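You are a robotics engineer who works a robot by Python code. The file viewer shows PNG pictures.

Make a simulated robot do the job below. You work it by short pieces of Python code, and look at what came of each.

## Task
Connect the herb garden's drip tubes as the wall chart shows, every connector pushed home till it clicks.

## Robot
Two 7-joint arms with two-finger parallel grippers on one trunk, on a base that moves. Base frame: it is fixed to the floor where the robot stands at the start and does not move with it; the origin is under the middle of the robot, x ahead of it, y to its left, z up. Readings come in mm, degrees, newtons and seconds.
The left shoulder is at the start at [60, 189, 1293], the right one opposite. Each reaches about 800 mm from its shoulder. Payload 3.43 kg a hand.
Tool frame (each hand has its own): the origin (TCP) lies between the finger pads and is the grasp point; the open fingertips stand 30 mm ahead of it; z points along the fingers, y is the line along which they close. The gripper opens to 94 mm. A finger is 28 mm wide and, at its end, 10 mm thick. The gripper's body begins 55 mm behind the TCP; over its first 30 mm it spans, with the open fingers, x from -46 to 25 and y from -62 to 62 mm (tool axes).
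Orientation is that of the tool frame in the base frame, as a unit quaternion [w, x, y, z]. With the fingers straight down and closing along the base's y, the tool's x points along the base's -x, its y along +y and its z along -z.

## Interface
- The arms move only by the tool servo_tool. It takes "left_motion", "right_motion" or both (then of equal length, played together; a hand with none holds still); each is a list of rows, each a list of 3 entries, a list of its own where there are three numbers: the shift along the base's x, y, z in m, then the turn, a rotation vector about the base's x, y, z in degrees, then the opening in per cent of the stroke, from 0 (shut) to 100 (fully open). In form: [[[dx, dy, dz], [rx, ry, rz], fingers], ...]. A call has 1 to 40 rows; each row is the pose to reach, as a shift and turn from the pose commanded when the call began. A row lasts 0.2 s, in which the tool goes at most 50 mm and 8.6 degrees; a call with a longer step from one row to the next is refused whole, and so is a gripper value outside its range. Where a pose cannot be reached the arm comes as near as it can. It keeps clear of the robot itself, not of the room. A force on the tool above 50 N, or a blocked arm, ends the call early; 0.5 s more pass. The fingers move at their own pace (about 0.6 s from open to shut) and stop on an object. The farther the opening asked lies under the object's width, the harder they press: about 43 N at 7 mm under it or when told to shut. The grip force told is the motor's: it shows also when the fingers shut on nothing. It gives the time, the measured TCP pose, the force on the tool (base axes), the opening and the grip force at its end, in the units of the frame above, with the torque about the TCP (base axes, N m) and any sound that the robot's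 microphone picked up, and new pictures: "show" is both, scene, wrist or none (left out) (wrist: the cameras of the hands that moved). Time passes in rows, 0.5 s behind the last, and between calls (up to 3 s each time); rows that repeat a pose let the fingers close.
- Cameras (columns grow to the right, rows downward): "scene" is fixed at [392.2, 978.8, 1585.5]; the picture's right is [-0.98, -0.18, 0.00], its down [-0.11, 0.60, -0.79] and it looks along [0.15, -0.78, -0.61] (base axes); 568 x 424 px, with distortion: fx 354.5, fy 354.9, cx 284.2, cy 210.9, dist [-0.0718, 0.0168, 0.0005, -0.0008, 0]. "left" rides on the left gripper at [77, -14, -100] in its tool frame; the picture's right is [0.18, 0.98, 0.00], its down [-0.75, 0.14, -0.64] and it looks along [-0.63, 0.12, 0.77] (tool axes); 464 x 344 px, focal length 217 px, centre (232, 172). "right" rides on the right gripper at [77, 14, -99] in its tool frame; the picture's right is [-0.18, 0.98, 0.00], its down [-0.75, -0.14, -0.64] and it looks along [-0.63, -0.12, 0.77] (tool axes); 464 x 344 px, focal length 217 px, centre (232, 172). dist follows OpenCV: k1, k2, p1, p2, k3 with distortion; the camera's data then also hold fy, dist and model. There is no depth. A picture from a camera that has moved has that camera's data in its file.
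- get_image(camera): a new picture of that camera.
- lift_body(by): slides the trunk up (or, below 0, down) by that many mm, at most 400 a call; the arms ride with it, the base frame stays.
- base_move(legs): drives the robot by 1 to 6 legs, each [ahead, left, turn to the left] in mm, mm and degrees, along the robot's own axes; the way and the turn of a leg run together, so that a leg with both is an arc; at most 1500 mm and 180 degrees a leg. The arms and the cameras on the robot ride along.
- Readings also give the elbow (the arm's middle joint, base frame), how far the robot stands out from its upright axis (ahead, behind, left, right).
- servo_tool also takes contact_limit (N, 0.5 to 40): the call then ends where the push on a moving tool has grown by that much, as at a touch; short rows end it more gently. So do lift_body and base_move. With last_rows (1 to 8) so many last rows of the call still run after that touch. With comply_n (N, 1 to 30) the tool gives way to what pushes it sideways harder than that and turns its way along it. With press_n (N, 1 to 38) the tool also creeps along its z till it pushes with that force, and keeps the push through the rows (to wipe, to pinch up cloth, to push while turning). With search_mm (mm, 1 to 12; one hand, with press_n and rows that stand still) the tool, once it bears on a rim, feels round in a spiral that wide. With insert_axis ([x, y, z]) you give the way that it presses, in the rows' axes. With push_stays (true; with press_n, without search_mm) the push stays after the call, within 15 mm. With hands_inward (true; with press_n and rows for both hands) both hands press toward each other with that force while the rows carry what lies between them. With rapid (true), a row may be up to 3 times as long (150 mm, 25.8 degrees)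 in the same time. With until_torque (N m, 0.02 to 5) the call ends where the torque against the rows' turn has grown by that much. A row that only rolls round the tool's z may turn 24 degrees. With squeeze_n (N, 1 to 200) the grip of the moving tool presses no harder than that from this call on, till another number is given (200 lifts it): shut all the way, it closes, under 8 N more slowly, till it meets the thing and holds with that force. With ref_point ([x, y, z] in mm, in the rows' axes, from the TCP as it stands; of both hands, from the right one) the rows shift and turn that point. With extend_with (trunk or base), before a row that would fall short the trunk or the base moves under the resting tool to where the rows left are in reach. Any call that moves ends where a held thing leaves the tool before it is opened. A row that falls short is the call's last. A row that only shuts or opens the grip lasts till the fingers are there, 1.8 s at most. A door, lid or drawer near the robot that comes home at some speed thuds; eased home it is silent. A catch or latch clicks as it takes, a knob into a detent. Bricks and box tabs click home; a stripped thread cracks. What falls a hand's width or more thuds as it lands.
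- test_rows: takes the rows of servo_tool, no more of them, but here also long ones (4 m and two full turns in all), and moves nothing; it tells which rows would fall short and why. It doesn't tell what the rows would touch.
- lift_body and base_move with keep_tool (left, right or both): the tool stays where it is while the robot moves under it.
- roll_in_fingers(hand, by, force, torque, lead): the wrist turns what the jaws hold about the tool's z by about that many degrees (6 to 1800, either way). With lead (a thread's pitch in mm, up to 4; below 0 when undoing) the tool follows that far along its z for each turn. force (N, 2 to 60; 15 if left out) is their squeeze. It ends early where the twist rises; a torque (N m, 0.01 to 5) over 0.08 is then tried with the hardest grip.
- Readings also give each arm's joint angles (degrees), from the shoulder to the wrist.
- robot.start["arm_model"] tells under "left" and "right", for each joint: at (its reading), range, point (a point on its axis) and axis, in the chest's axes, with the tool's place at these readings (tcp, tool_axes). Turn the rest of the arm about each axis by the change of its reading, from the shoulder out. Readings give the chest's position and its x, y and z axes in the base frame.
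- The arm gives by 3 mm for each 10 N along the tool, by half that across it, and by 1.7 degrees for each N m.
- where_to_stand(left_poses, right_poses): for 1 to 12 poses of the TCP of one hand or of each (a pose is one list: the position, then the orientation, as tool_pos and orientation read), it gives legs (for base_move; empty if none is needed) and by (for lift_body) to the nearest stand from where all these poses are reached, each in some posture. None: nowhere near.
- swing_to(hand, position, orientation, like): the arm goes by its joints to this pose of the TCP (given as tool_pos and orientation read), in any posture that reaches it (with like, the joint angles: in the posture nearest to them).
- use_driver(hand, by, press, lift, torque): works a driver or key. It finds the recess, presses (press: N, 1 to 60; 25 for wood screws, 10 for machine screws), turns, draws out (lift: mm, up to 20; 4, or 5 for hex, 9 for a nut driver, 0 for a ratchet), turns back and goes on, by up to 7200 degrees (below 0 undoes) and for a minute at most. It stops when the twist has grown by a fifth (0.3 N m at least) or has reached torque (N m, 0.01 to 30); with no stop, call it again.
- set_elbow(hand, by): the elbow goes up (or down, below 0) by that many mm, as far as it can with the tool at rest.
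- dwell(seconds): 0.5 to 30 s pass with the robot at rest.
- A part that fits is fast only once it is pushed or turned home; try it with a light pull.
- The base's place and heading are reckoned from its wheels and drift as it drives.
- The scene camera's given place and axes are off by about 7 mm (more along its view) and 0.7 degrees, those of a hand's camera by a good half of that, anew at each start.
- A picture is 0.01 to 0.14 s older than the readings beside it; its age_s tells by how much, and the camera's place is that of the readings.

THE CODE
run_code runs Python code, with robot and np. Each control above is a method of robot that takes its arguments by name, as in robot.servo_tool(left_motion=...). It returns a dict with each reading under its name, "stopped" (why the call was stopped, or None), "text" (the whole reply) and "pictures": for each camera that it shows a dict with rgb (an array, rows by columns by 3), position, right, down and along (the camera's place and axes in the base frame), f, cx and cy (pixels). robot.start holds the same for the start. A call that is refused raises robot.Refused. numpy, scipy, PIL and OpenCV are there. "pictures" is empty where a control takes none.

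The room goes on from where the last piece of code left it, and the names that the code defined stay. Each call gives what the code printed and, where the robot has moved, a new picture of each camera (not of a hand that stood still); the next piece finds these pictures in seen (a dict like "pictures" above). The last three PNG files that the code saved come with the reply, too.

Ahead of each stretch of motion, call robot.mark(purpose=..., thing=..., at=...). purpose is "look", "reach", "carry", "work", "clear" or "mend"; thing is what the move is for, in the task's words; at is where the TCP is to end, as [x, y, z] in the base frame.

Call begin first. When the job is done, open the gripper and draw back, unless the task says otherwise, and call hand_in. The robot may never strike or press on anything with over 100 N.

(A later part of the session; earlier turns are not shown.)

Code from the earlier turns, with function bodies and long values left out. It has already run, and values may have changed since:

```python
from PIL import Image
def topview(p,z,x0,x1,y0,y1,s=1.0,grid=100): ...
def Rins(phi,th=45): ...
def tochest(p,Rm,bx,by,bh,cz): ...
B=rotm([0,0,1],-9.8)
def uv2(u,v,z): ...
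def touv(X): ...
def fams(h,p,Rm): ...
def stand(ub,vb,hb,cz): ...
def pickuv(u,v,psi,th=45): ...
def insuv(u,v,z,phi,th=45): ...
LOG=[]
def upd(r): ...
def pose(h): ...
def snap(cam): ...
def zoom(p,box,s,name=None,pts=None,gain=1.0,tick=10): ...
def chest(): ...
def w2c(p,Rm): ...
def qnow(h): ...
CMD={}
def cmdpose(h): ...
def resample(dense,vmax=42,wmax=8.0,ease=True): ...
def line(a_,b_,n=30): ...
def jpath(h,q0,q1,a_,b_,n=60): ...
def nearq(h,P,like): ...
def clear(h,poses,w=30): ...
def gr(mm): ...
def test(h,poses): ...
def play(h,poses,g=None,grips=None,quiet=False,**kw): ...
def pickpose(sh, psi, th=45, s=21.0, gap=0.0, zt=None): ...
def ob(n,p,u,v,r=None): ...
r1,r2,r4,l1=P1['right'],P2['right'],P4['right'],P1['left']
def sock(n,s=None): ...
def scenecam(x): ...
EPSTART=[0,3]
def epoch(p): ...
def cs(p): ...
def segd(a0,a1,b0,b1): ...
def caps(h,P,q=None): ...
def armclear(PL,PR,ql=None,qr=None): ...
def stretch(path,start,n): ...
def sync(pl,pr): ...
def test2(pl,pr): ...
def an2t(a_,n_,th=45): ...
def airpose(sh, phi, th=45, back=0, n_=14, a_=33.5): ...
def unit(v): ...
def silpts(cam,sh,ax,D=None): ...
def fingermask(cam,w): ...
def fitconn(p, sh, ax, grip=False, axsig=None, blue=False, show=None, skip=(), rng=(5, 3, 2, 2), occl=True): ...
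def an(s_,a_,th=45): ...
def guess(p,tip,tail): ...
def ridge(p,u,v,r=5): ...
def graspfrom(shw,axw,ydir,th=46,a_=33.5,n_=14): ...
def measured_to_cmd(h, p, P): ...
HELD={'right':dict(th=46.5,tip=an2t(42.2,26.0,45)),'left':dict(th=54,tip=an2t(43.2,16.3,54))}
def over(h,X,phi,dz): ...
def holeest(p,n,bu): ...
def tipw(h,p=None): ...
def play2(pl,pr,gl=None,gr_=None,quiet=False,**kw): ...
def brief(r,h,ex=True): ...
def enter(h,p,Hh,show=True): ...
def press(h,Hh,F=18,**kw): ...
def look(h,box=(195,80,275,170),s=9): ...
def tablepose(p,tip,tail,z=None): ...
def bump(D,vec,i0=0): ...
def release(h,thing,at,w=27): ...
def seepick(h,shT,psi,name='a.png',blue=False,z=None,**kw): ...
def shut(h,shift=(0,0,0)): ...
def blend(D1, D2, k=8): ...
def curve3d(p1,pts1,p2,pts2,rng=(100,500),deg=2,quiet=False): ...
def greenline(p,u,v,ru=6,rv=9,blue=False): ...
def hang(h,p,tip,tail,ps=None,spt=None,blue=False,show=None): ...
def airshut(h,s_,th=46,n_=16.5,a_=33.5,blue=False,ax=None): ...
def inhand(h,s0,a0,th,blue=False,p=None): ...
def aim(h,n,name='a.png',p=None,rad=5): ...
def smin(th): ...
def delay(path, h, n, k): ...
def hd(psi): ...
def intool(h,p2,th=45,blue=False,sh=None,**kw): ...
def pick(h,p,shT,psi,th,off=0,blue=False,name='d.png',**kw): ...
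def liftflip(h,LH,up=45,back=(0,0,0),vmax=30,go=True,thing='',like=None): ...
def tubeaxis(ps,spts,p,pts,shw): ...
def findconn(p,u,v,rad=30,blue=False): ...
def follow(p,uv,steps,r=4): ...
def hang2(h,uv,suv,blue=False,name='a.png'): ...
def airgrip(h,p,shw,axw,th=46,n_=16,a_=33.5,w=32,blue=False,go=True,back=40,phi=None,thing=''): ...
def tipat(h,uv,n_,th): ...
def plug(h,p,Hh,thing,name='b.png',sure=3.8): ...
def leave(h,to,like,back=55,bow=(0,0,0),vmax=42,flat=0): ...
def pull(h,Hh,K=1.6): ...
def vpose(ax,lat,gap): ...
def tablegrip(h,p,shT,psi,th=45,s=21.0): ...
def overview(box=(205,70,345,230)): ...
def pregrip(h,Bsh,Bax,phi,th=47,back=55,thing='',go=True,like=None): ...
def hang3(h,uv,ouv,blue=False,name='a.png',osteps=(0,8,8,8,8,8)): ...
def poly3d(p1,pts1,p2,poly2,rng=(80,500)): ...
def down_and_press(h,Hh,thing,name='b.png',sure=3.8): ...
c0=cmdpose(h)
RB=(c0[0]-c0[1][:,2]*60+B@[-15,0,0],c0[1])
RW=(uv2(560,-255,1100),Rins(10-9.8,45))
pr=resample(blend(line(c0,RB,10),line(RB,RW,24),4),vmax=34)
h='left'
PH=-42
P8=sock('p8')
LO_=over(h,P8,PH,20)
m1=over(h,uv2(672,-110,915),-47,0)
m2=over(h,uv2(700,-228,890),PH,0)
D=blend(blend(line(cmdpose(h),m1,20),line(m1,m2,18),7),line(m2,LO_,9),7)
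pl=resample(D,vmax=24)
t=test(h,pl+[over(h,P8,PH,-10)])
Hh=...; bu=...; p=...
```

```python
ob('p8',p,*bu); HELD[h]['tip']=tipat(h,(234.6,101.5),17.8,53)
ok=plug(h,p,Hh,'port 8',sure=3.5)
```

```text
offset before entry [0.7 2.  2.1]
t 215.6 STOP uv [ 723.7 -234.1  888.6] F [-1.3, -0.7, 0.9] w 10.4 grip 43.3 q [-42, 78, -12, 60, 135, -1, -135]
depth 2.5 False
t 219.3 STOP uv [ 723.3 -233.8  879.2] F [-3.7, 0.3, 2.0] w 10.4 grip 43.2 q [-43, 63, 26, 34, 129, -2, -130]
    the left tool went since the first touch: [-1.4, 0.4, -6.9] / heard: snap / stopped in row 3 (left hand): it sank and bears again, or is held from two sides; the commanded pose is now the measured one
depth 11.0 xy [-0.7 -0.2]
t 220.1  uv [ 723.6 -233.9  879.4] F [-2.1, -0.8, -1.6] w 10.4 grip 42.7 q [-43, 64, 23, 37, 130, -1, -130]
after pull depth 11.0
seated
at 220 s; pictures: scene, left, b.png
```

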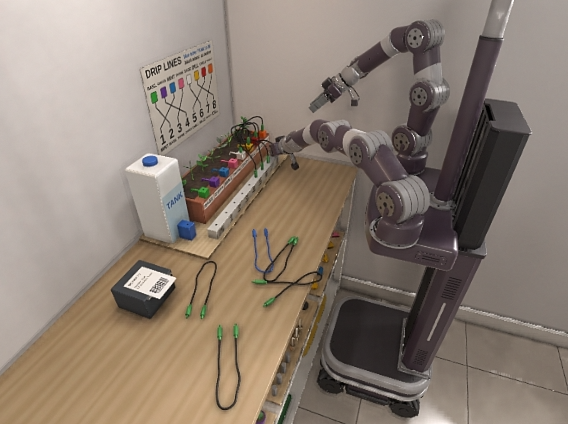

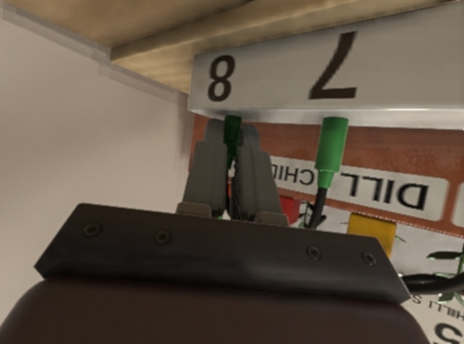

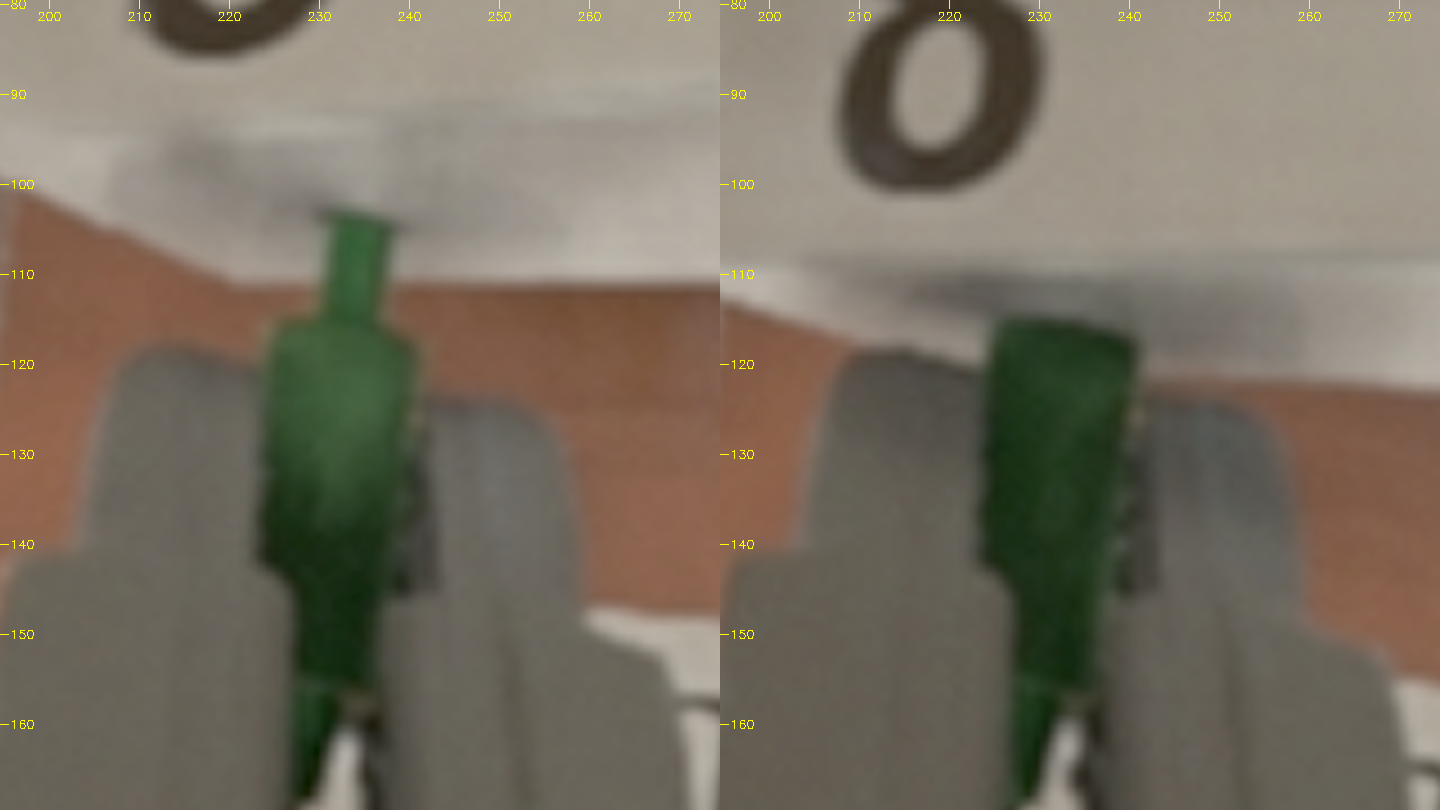

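```python
ps=snap('scene'); tv=topview(cs(ps),806,330,800,50,720,2.0,50); Image.fromarray(tv).save('a.png')
zoom(l1,(200,0,464,200),6,'b.png',tick=10)
for vb in (150,220,290):
  st=stand(135,vb,0,1065); print('vb',vb)
  for n,(h_,P_) in {'T6a':('left',pickuv(528,404,15,48)),'T6b':('left',pickuv(475,465,65,48)),'T6aR':('right',pickuv(528,404,15,48)),'T6bR':('right',pickuv(475,465,65,48)),'T5':('left',pickuv(510,200,-95,48)),'purple':('right',insuv(816,48,928,5)),'pink':('right',insuv(816,-22,928,0)),'p4':('left',insuv(741,0,849,-30)),'p3':('left',insuv(741,62,849,-30))}.items():
    print('  ',n,*fams(h_,*tochest(*P_,*st)))
```

```text
vb 150
   T6a
   T6b ([-2, 0, 73, 103, -108, 40, -7], 14) ([-2, 35, 25, 133, 55, -48, -164], 8)
   T6aR ([-65, 53, 13, 85, -92, 31, -46], 24) ([-65, 40, 42, 63, 98, -31, 122], 50)
   T6bR ([-59, 30, 62, 51, 136, 5, 39], 27) ([-59, 30, 62, 51, -44, -5, -141], 31)
   T5 ([1, 40, 21, 112, 75, 43, 12], 11) ([1, 10, 72, 75, -118, -49, -149], 22)
   purple ([-9, 28, 32, 70, -30, 6, 32], 45) ([-9, 35, 16, 82, 126, -4, -123], 38)
   pink ([-2, 31, 22, 80, -37, 3, 38], 47) ([-2, 31, 22, 80, 143, -3, -142], 20)
   p4 ([-32, 34, 46, 53, -40, 3, 42], 49) ([-32, 38, 36, 62, 61, -2, -59], 56)
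   p3 ([-26, 25, 55, 55, 107, 3, -110], 39) ([-26, 34, 35, 73, -24, -8, 21], 52)
vb 220
   T6a ([-13, -3, 74, 107, -151, 40, -1], 12) ([-13, 38, 22, 139, 21, -59, -170], 2)
   T6b ([-19, 4, 68, 103, -90, 42, -7], 13) ([-19, -6, 80, 94, 97, -42, 164], 8)
   T6aR ([-60, 23, 61, 67, -96, 29, -46], 26) ([-60, 23, 61, 67, 84, -29, 134], 34)
   T6bR ([-54, 15, 75, 58, 142, 12, 29], 19) ([-54, 15, 75, 58, -38, -12, -151], 19)
   T5 ([-11, 44, 14, 114, 87, 42, 12], 13) ([-11, 13, 69, 75, -109, -45, -146], 25)
   purple ([0, 32, 22, 80, 58, 4, -61], 47) ([0, 32, 22, 80, -122, -4, 119], 41)
   pink ([7, 33, 19, 81, 65, 5, -70], 45) ([7, 33, 19, 81, -115, -5, 110], 45)
   p4 ([-39, 51, 23, 56, -50, 8, 56], 46) ([-39, 51, 23, 56, 130, -8, -124], 34)
   p3 ([-33, 36, 43, 54, -48, 3, 51], 51) ([-33, 40, 32, 63, 67, -2, -65], 57)
vb 290
   T6a ([-30, 1, 71, 103, -130, 39, -6], 16) ([-30, -9, 83, 95, 56, -35, 166], 5)
   T6b ([-34, 36, 23, 125, -86, 42, 6], 13) ([-34, -4, 83, 85, 116, -47, 157], 12)
   T6aR ([-54, 14, 65, 81, -119, 29, -27], 26) ([-54, 10, 72, 75, 66, -27, 148], 22)
   T6bR ([-47, 7, 76, 74, 144, 21, 20], 18) ([-47, 7, 76, 74, -36, -21, -160], 11)
   T5 ([-22, 37, 28, 101, 91, 40, 21], 15) ([-22, 20, 60, 77, -100, -40, -145], 27)
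   purple ([9, 28, 32, 70, 59, 11, -68], 43) ([9, 28, 32, 70, -121, -11, 112], 42)
   pink ([15, 33, 23, 73, 61, 12, -71], 42) ([15, 33, 23, 73, -119, -12, 109], 44)
   p4 ([-45, 65, 15, 38, -30, 21, 39], 34) ([-45, 72, -3, 52, 145, -18, -136], 19)
   p3 ([-40, 49, 30, 48, -39, 11, 46], 44) ([-40, 54, 17, 59, 128, -9, -122], 35)
at 220 s; pictures: a.png, b.png
```

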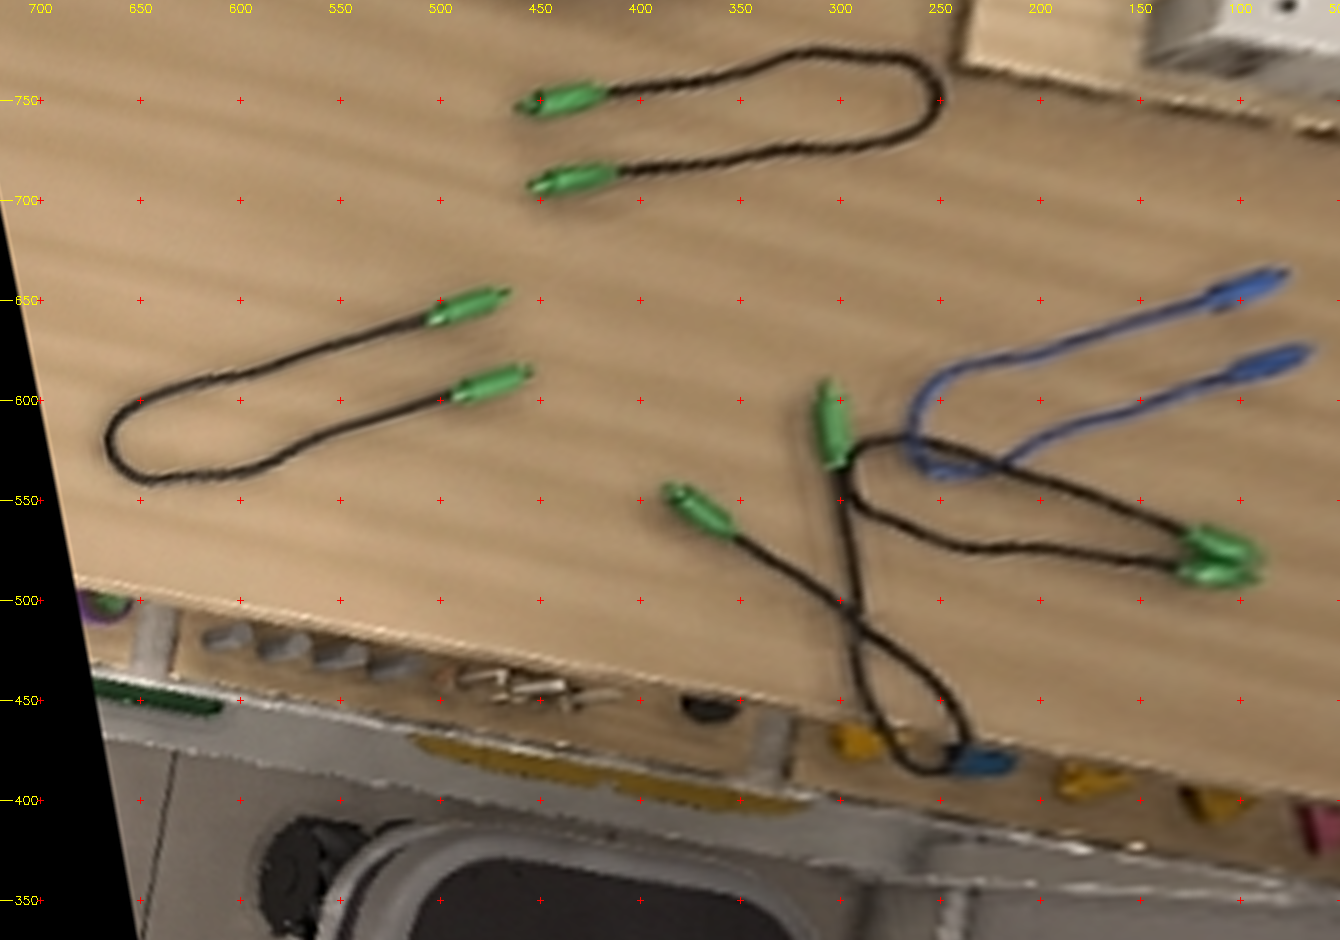

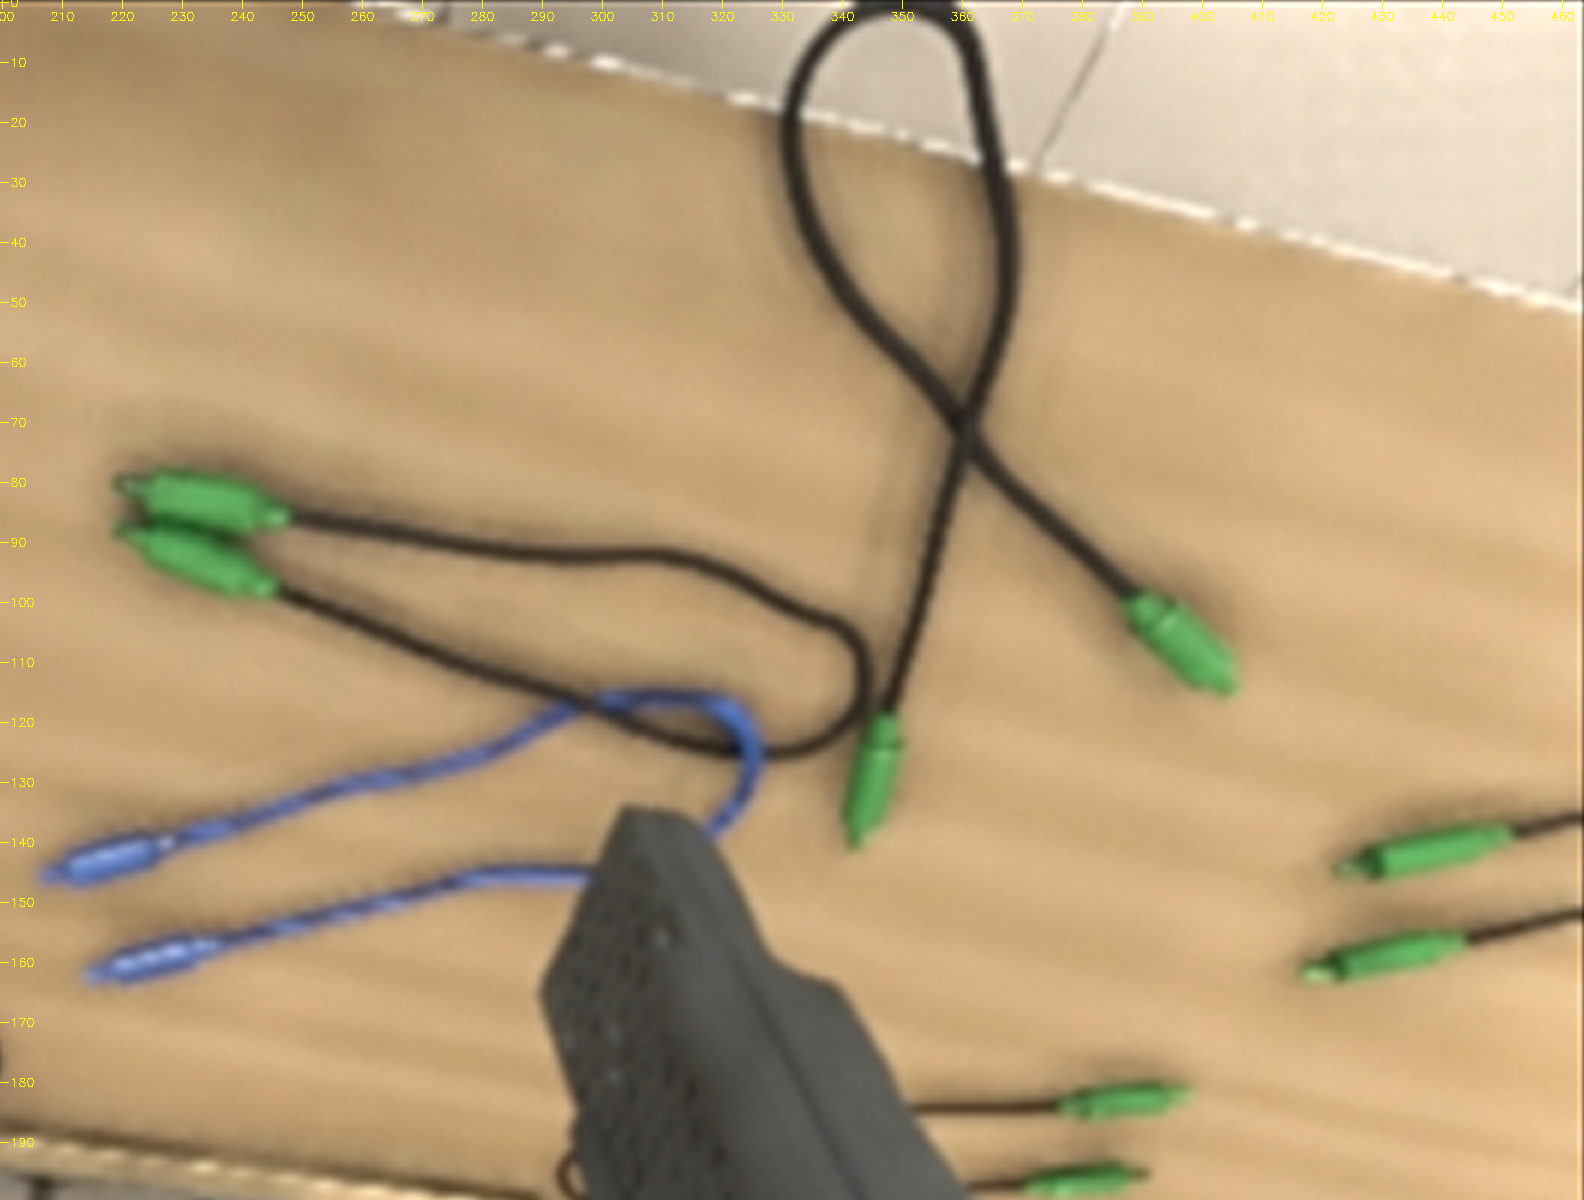

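```python
import inspect
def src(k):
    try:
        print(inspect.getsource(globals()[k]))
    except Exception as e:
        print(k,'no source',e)
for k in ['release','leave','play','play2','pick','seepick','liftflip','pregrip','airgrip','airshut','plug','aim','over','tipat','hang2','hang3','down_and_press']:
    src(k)
```

```text
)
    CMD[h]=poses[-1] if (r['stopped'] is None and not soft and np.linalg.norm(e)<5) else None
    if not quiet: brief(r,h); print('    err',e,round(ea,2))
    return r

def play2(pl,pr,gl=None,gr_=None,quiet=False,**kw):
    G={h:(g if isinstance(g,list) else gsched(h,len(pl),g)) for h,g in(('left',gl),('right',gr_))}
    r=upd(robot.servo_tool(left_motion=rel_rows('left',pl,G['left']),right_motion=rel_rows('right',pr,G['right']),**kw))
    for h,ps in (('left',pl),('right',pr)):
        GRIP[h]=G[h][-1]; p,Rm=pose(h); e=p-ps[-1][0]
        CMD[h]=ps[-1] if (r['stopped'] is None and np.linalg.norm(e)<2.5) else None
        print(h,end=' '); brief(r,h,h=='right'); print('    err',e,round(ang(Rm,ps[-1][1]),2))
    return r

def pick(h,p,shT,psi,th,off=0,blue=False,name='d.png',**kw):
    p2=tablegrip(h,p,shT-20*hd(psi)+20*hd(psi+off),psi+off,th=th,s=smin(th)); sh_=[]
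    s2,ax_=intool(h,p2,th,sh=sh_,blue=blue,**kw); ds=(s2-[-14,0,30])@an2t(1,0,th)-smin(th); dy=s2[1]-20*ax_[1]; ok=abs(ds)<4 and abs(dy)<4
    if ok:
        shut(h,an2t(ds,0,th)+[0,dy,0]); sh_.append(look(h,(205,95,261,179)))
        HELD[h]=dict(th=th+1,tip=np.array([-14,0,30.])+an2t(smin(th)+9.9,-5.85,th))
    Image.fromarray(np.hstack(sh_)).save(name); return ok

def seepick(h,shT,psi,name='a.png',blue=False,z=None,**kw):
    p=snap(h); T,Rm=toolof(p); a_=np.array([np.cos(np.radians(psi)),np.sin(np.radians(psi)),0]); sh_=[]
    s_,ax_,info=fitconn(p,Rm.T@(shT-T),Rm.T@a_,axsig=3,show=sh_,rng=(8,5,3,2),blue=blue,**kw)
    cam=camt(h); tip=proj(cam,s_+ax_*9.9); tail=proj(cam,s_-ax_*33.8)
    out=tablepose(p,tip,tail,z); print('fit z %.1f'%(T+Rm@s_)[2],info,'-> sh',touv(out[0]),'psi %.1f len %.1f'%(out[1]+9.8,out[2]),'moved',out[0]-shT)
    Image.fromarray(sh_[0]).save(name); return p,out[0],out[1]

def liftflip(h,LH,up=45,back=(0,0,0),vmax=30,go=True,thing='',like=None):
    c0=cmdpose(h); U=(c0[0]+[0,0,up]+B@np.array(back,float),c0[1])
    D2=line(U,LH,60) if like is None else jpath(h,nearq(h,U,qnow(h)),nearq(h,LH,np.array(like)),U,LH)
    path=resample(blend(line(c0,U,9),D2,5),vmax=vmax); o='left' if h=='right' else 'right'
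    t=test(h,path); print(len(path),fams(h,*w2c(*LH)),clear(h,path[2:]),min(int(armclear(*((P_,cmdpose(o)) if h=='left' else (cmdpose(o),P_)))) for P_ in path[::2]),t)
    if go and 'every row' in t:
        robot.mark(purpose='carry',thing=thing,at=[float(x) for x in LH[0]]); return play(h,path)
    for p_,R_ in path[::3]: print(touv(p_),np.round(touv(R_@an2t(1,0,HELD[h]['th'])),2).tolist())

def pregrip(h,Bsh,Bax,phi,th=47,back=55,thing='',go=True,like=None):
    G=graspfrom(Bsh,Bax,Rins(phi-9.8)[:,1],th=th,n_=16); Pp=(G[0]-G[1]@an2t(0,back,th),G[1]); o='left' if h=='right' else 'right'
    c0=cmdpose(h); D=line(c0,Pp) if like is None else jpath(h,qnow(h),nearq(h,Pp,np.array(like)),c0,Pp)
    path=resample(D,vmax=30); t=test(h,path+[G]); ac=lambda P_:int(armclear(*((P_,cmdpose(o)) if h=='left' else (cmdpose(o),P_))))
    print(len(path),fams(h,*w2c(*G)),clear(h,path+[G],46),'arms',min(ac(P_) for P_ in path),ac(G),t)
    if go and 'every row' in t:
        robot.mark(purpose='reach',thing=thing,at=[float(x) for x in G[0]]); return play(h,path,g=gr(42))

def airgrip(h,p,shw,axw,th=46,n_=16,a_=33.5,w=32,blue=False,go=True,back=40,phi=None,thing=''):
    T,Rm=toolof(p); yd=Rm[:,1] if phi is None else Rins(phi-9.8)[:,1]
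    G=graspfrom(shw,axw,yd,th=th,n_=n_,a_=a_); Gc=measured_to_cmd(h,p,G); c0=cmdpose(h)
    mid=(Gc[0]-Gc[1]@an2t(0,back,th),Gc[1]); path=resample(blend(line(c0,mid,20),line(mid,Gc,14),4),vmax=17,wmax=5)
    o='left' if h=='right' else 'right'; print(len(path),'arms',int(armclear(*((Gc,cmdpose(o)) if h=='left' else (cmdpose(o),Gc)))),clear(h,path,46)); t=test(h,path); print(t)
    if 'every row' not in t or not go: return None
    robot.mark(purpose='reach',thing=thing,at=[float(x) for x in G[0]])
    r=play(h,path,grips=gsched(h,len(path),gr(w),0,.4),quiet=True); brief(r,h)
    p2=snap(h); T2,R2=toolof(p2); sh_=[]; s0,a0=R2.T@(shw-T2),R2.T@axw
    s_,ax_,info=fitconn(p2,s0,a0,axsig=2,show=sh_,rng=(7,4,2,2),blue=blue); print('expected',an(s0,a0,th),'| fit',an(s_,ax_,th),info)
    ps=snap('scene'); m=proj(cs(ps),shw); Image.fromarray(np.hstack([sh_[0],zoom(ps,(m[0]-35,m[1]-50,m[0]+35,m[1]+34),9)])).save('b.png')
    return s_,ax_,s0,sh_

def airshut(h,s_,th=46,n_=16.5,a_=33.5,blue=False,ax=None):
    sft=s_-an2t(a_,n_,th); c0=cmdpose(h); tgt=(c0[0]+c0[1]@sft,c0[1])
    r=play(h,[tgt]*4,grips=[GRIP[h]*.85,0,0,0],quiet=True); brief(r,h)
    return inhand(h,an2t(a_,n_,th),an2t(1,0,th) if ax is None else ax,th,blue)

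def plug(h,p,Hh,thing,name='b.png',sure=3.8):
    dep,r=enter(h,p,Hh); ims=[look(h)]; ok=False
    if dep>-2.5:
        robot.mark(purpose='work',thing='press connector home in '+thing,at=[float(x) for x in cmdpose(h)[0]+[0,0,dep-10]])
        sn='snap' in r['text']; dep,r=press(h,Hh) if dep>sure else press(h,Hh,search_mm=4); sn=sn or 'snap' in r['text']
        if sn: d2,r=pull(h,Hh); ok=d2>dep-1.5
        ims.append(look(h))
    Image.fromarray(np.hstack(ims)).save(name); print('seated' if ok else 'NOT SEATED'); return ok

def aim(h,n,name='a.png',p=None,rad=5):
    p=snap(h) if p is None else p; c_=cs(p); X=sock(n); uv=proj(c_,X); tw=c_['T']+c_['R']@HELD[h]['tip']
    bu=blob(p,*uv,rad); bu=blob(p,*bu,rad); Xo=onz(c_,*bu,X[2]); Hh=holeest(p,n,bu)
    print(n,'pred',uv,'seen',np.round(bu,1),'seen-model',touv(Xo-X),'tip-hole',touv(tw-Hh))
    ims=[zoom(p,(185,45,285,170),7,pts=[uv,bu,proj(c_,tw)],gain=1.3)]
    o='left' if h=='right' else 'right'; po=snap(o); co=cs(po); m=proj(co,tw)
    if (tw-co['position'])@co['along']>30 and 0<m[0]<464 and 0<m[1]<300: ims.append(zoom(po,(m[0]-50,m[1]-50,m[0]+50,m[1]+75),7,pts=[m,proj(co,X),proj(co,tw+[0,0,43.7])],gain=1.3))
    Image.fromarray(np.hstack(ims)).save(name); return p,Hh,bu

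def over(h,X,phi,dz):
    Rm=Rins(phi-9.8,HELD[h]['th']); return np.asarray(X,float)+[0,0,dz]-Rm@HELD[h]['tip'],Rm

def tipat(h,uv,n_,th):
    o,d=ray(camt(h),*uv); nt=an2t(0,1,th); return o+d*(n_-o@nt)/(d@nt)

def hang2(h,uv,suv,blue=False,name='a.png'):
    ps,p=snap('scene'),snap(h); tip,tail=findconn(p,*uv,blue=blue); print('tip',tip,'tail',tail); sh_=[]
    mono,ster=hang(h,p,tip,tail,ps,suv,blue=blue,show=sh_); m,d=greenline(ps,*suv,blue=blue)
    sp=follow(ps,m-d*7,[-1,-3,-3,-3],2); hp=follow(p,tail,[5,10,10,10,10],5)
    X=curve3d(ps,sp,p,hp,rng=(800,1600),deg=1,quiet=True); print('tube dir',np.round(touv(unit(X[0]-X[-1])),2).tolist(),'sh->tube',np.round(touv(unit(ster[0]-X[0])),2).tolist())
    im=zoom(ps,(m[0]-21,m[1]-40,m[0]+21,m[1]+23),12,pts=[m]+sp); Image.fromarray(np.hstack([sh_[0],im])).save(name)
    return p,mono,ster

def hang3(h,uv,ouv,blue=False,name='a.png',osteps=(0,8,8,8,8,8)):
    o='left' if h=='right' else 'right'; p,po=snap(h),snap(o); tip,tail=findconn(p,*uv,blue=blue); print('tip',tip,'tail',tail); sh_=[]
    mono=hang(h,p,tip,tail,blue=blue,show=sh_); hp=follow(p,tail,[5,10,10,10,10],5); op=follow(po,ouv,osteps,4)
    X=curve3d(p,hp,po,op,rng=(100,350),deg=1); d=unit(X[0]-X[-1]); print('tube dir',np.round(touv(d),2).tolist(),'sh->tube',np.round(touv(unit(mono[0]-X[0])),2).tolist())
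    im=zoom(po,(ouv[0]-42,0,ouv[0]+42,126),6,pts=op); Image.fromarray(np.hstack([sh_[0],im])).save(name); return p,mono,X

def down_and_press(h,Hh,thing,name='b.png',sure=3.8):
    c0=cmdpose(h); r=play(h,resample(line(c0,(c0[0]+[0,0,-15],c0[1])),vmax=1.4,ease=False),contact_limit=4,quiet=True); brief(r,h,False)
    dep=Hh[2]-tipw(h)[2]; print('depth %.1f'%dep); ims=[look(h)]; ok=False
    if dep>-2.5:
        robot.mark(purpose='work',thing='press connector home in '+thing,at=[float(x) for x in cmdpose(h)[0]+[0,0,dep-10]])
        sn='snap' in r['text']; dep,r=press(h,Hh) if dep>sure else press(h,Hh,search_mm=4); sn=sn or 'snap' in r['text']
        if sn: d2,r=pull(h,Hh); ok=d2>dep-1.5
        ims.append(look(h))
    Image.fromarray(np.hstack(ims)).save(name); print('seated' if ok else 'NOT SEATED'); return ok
at 220 s; pictures: none, as the robot has not moved
```

```python
ps=snap('scene'); pl=snap('left'); pr=snap('right')
Image.fromarray(zoom(ps,(150,40,450,300),4)).save('a.png')
Image.fromarray(np.hstack([zoom(pl,(0,0,464,344),2),zoom(pr,(0,0,464,344),2)])).save('b.png')
print(pose('left'),touv(pose('left')[0]),qnow('left'),qnow('right'),chest())
```

```text
(array([ 673.2, -353.6,  879.4]), array([[-0.3,  0.8,  0.5],
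       [ 0.5,  0.6, -0.6],
       [-0.8,  0. , -0.6]])) [ 723.6 -233.9  879.4] [ -42.7   64.2   23.1   36.6  129.6   -1.4 -129.8] [ 34.3  -9.3  17.4 119.9  63.8  33.1 -94. ] (array([ 144.6,   36.5, 1078.7]), array([[ 1. ,  0.2,  0. ],
       [-0.2,  1. , -0. ],
       [-0. ,  0. ,  1. ]]))
at 220 s; pictures: a.png, b.png
```

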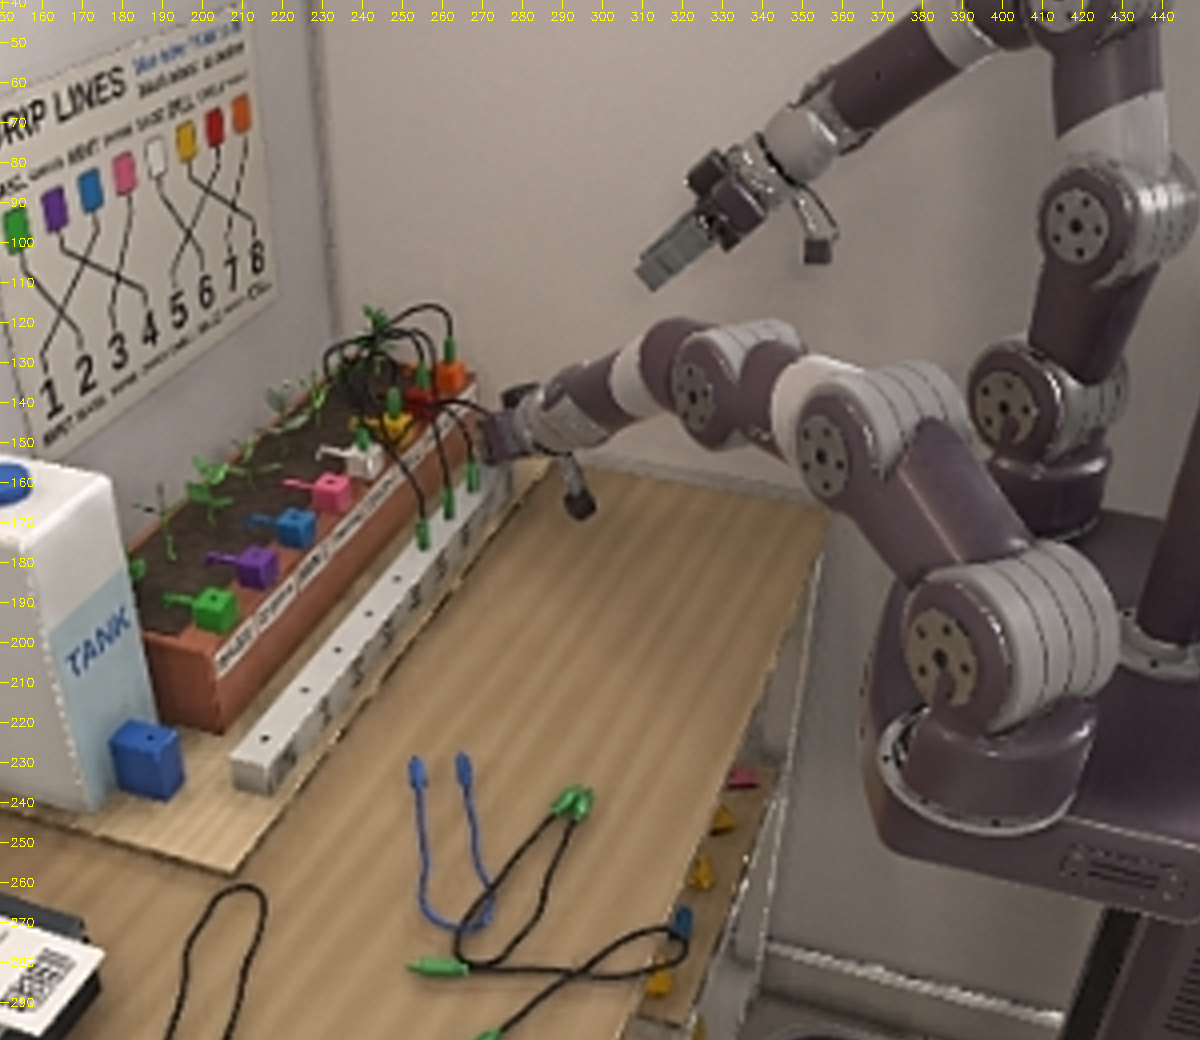

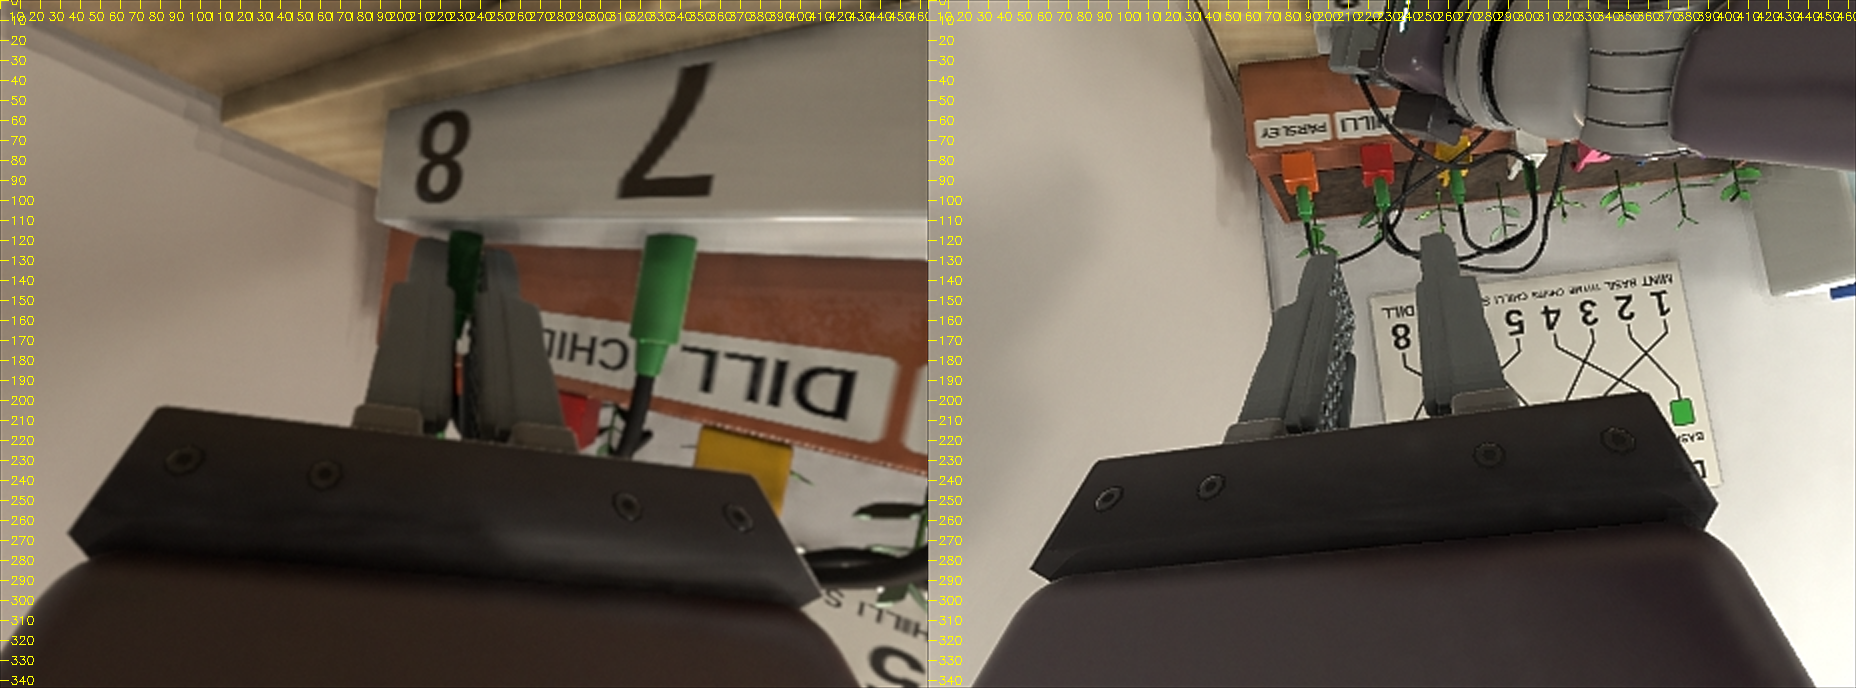

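```python
def famat(h,P,ub,vb,cz):
    pc,Rc=tochest(P[0],P[1],*stand(ub,vb,0,cz)); return fams(h,pc,Rc)
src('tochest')
for vb in (170,220,260):
    print('vb',vb)
    for nm,h,P in [('T5',"left",pickuv(506,200,-95)),('T6b','left',pickuv(475,465,65)),('T6b','right',pickuv(475,465,65)),('T6a','left',pickuv(528,404,15)),('T6a','right',pickuv(528,404,15)),
                   ('purple','right',insuv(816,48,928,5)),('pink','right',insuv(816,-22,928,0)),('p4','left',insuv(740,0,849,-35)),('p3','left',insuv(740,62,849,-35))]:
        print('  ',nm,h,famat(h,P,135,vb,1065))
```

```text
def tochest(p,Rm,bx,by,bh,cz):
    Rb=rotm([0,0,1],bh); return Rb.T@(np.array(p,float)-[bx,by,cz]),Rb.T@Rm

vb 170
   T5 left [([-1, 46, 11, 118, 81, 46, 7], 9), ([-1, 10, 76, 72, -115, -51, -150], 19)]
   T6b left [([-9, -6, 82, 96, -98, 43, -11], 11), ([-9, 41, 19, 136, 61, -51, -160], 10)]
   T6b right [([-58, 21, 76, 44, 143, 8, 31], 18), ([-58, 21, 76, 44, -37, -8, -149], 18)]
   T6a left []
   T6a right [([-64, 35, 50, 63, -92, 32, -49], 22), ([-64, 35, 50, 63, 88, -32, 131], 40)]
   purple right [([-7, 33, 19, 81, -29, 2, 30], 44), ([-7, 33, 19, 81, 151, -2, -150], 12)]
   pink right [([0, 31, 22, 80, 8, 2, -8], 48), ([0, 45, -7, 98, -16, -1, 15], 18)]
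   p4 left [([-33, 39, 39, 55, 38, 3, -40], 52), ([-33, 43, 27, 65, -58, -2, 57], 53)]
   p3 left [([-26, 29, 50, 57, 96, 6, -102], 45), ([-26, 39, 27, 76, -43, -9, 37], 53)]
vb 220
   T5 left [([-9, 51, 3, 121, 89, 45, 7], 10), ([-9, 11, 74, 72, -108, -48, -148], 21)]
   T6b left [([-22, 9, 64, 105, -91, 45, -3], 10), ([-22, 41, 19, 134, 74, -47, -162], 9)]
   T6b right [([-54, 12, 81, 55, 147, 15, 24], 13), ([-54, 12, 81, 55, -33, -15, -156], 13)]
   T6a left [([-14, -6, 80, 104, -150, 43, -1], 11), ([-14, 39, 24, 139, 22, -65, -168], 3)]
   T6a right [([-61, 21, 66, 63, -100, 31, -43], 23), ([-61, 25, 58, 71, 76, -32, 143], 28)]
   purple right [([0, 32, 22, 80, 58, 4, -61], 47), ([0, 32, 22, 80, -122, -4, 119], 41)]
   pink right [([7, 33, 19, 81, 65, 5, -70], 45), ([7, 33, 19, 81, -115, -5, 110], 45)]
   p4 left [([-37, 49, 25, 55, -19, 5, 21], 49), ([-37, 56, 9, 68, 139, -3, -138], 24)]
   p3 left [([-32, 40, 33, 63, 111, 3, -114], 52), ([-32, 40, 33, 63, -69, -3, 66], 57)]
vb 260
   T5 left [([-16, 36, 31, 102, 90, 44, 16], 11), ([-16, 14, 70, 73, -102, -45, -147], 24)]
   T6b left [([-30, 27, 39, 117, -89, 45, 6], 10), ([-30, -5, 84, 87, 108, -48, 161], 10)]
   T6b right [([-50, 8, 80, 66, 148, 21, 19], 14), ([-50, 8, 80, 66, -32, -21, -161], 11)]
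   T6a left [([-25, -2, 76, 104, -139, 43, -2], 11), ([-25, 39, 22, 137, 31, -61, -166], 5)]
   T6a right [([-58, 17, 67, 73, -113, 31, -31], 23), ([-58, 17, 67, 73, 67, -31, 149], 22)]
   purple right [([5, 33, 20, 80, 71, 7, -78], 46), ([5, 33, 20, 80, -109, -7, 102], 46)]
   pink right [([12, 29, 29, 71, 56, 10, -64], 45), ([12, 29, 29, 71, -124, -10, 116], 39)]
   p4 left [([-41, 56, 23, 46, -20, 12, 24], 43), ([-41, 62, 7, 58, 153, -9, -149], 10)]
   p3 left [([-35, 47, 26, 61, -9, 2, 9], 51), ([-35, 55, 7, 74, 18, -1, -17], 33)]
at 220 s; pictures: none, as the robot has not moved
```

```python
h='left'; CMD[h]=None
shT=uv2(500,190,806); psi=-95-9.8
pk=pickpose(shT,psi,th=48,s=30); HV=(pk[0]+[0,0,60]-B@np.array([0,150,0.]),pk[1])
print(fams(h,*w2c(*HV)))
c0=cmdpose(h); z=c0[1][:,2]
RB=(c0[0]-z*30+[0,0,3],c0[1]); RC=(RB[0]+B@np.array([-55,0,0.]),c0[1])
qb=nearq(h,RC,qnow(h)); q1=nearq(h,HV,np.array([-9,51,3,121,89,45,7])); print(qb,q1)
D=blend(blend(line(c0,RB,8),line(RB,RC,10),3),jpath(h,qb,q1,RC,HV,50),4)
path=resample(D,vmax=35)
print(len(path),clear(h,path[2:]),min(int(armclear(P_,cmdpose('right'))) for P_ in path[::2]),test(h,path))
for p_,R_ in path[::2]: print(touv(p_),np.round(touv(R_[:,2]),2).tolist())
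```

```text
[([-6, 32, 15, 119, 76, 44, 20], 11), ([-6, 10, 52, 95, -113, -47, -148], 24)]
[ -47.3   35.9   70.    16.1  120.5   -5.7 -118.1] [ -6.   43.   -6.1 131.1  78.   43.2  17.6]
22 {'table': (23, 8), 'manifold': (5, 4), 'board': (20, 8)} 79 every row is in reach
[ 712.6 -225.7  889.5] [0.62, -0.54, -0.57]
[ 661.1 -208.3  896.1] [0.61, -0.54, -0.58]
[ 676.2 -175.8  885.7] [0.57, -0.53, -0.62]
[ 685.3 -137.9  876.2] [0.52, -0.53, -0.67]
[683.2 -99.6 869.2] [0.45, -0.54, -0.71]
[671.1 -62.4 865. ] [0.38, -0.55, -0.75]
[650.7 -27.7 863.7] [0.3, -0.56, -0.77]
[623.5   3.9 865.4] [0.22, -0.57, -0.79]
[590.7  31.7 870.2] [0.13, -0.6, -0.79]
[553.6  55.4 878.2] [0.04, -0.63, -0.78]
[513.9  75.3 888.8] [-0.04, -0.66, -0.75]
at 220 s; pictures: scene
```

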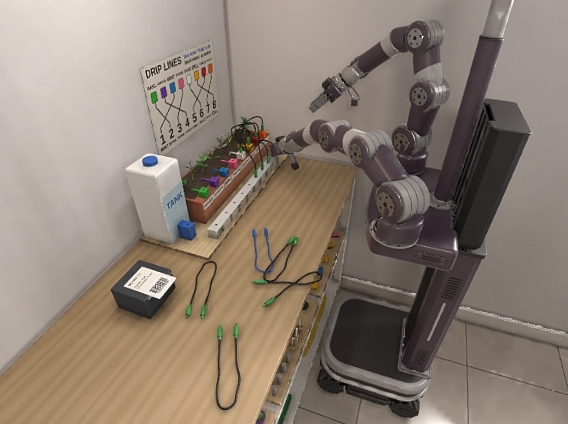

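```python
D=blend(blend(line(c0,RB,8),line(RB,RC,10),3),bump(jpath(h,qb,q1,RC,HV,50),B@np.array([-65,0,30.])),4)
path=resample(D,vmax=35); t=test(h,path)
print(len(path),clear(h,path[2:]),min(int(armclear(P_,cmdpose('right'))) for P_ in path[::2]),t)
for p_,R_ in path[::2]: print(touv(p_),np.round(touv(R_[:,2]),2).tolist())
if 'every row' in t:
    release(h,'port 8 connector',RC[0])
    r=play(h,path[:4]); CMD[h]=path[3] if r['stopped'] is None else None
    REST=path[4:]
```

```text
22 {'table': (46, 13), 'manifold': (44, 0), 'board': (61, 0)} 78 every row is in reach
[ 712.6 -225.6  889.6] [0.62, -0.54, -0.57]
[ 654.5 -209.4  899.5] [0.61, -0.54, -0.58]
[ 646.6 -177.4  899.5] [0.57, -0.54, -0.62]
[ 636.8 -139.3  898.8] [0.52, -0.53, -0.67]
[ 623.2 -100.8  897.2] [0.46, -0.54, -0.71]
[607.5 -63.4 894.6] [0.38, -0.54, -0.75]
[590.3 -28.4 891.8] [0.3, -0.56, -0.77]
[572.1   3.4 889.3] [0.22, -0.57, -0.79]
[552.7  31.4 887.9] [0.13, -0.6, -0.79]
[531.7  55.2 888.4] [0.04, -0.63, -0.78]
[509.4  75.3 890.9] [-0.04, -0.66, -0.75]
t 222.2  uv [ 650.1 -196.   900.1] F [0.5, -0.1, 0.4] w 27.5 grip 0.0 q [-45, 30, 73, 20, 128, -4, -117]
    err [ 0.9 -0.6  0.6] 0.59
at 222 s; pictures: scene, left
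```

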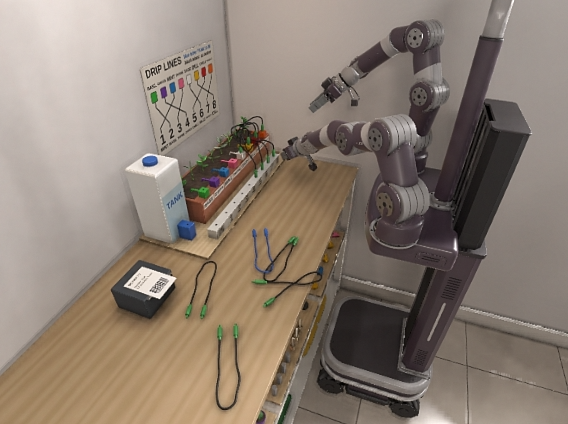

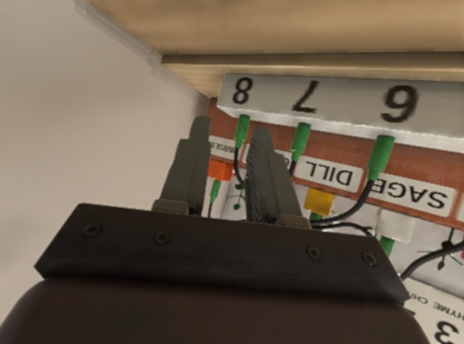

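```python
robot.mark(purpose='reach',thing='drip tube for CHIVES',at=[float(x) for x in pk[0]])
r=play(h,REST,g=gr(20))
if r['stopped'] is None:
    EPSTART.append(len(LOG))
    r=upd(robot.base_move(legs=[[0,150,0]])); CMD['left']=CMD['right']=None
    print(r['text'][:1500])
pl=snap('left'); zoom(pl,(0,0,464,230),3.5,'a.png',tick=20)
ps=snap('scene'); zoom(ps,(230,215,340,315),10,'b.png')
```

```text
t 226.3  uv [504.2  80.1 894.3] F [0.1, 0.2, -0.2] w 20.5 grip 0.0 q [-6, 32, 12, 121, 75, 43, 22]
    err [0.9 0.4 2.3] 0.58
clock: 228.1
left_tool_pos: [537.7, 143.6, 894.9]
left_orientation: [-0.281, -0.57, 0.742, -0.216]
left_ft_force: [0.6, 0.4, 0.3]
left_moment: [-0.01, 0.0, 0.01]
left_width: 20.5
left_finger_force: 0.1
left_joint angles: [-6.2, 32.2, 12.3, 120.9, 75.1, 43.2, 21.5]
left_elbow: [473.9, 303.5, 1301.0]
right_tool_pos: [533.6, -195.2, 1102.0]
right_orientation: [0.383, -0.001, 0.924, -0.003]
right_ft_force: [-0.2, -0.2, 0.6]
right_moment: [-0.01, 0.01, 0.02]
right_width: 27.4
right_finger_force: 0.2
right_joint angles: [34.4, -10.4, 19.7, 118.6, 63.6, 33.2, -93.9]
right_elbow: [220.0, -30.7, 1385.1]
trunk travel left (down, up): [-651.0, 339.0]
robot x, y, heading: [168.2, 188.3, -9.8]
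stands out: [458.0, 254.0, 264.0, 383.0]
chest position: [171.2, 187.5, 1079.2]
chest axes: [[0.9855, -0.1694, -0.0011], [0.1694, 0.9855, -0.0004], [0.0011, 0.0002, 1.0]]
at 228 s; pictures: scene, right, left, a.png, b.png
```

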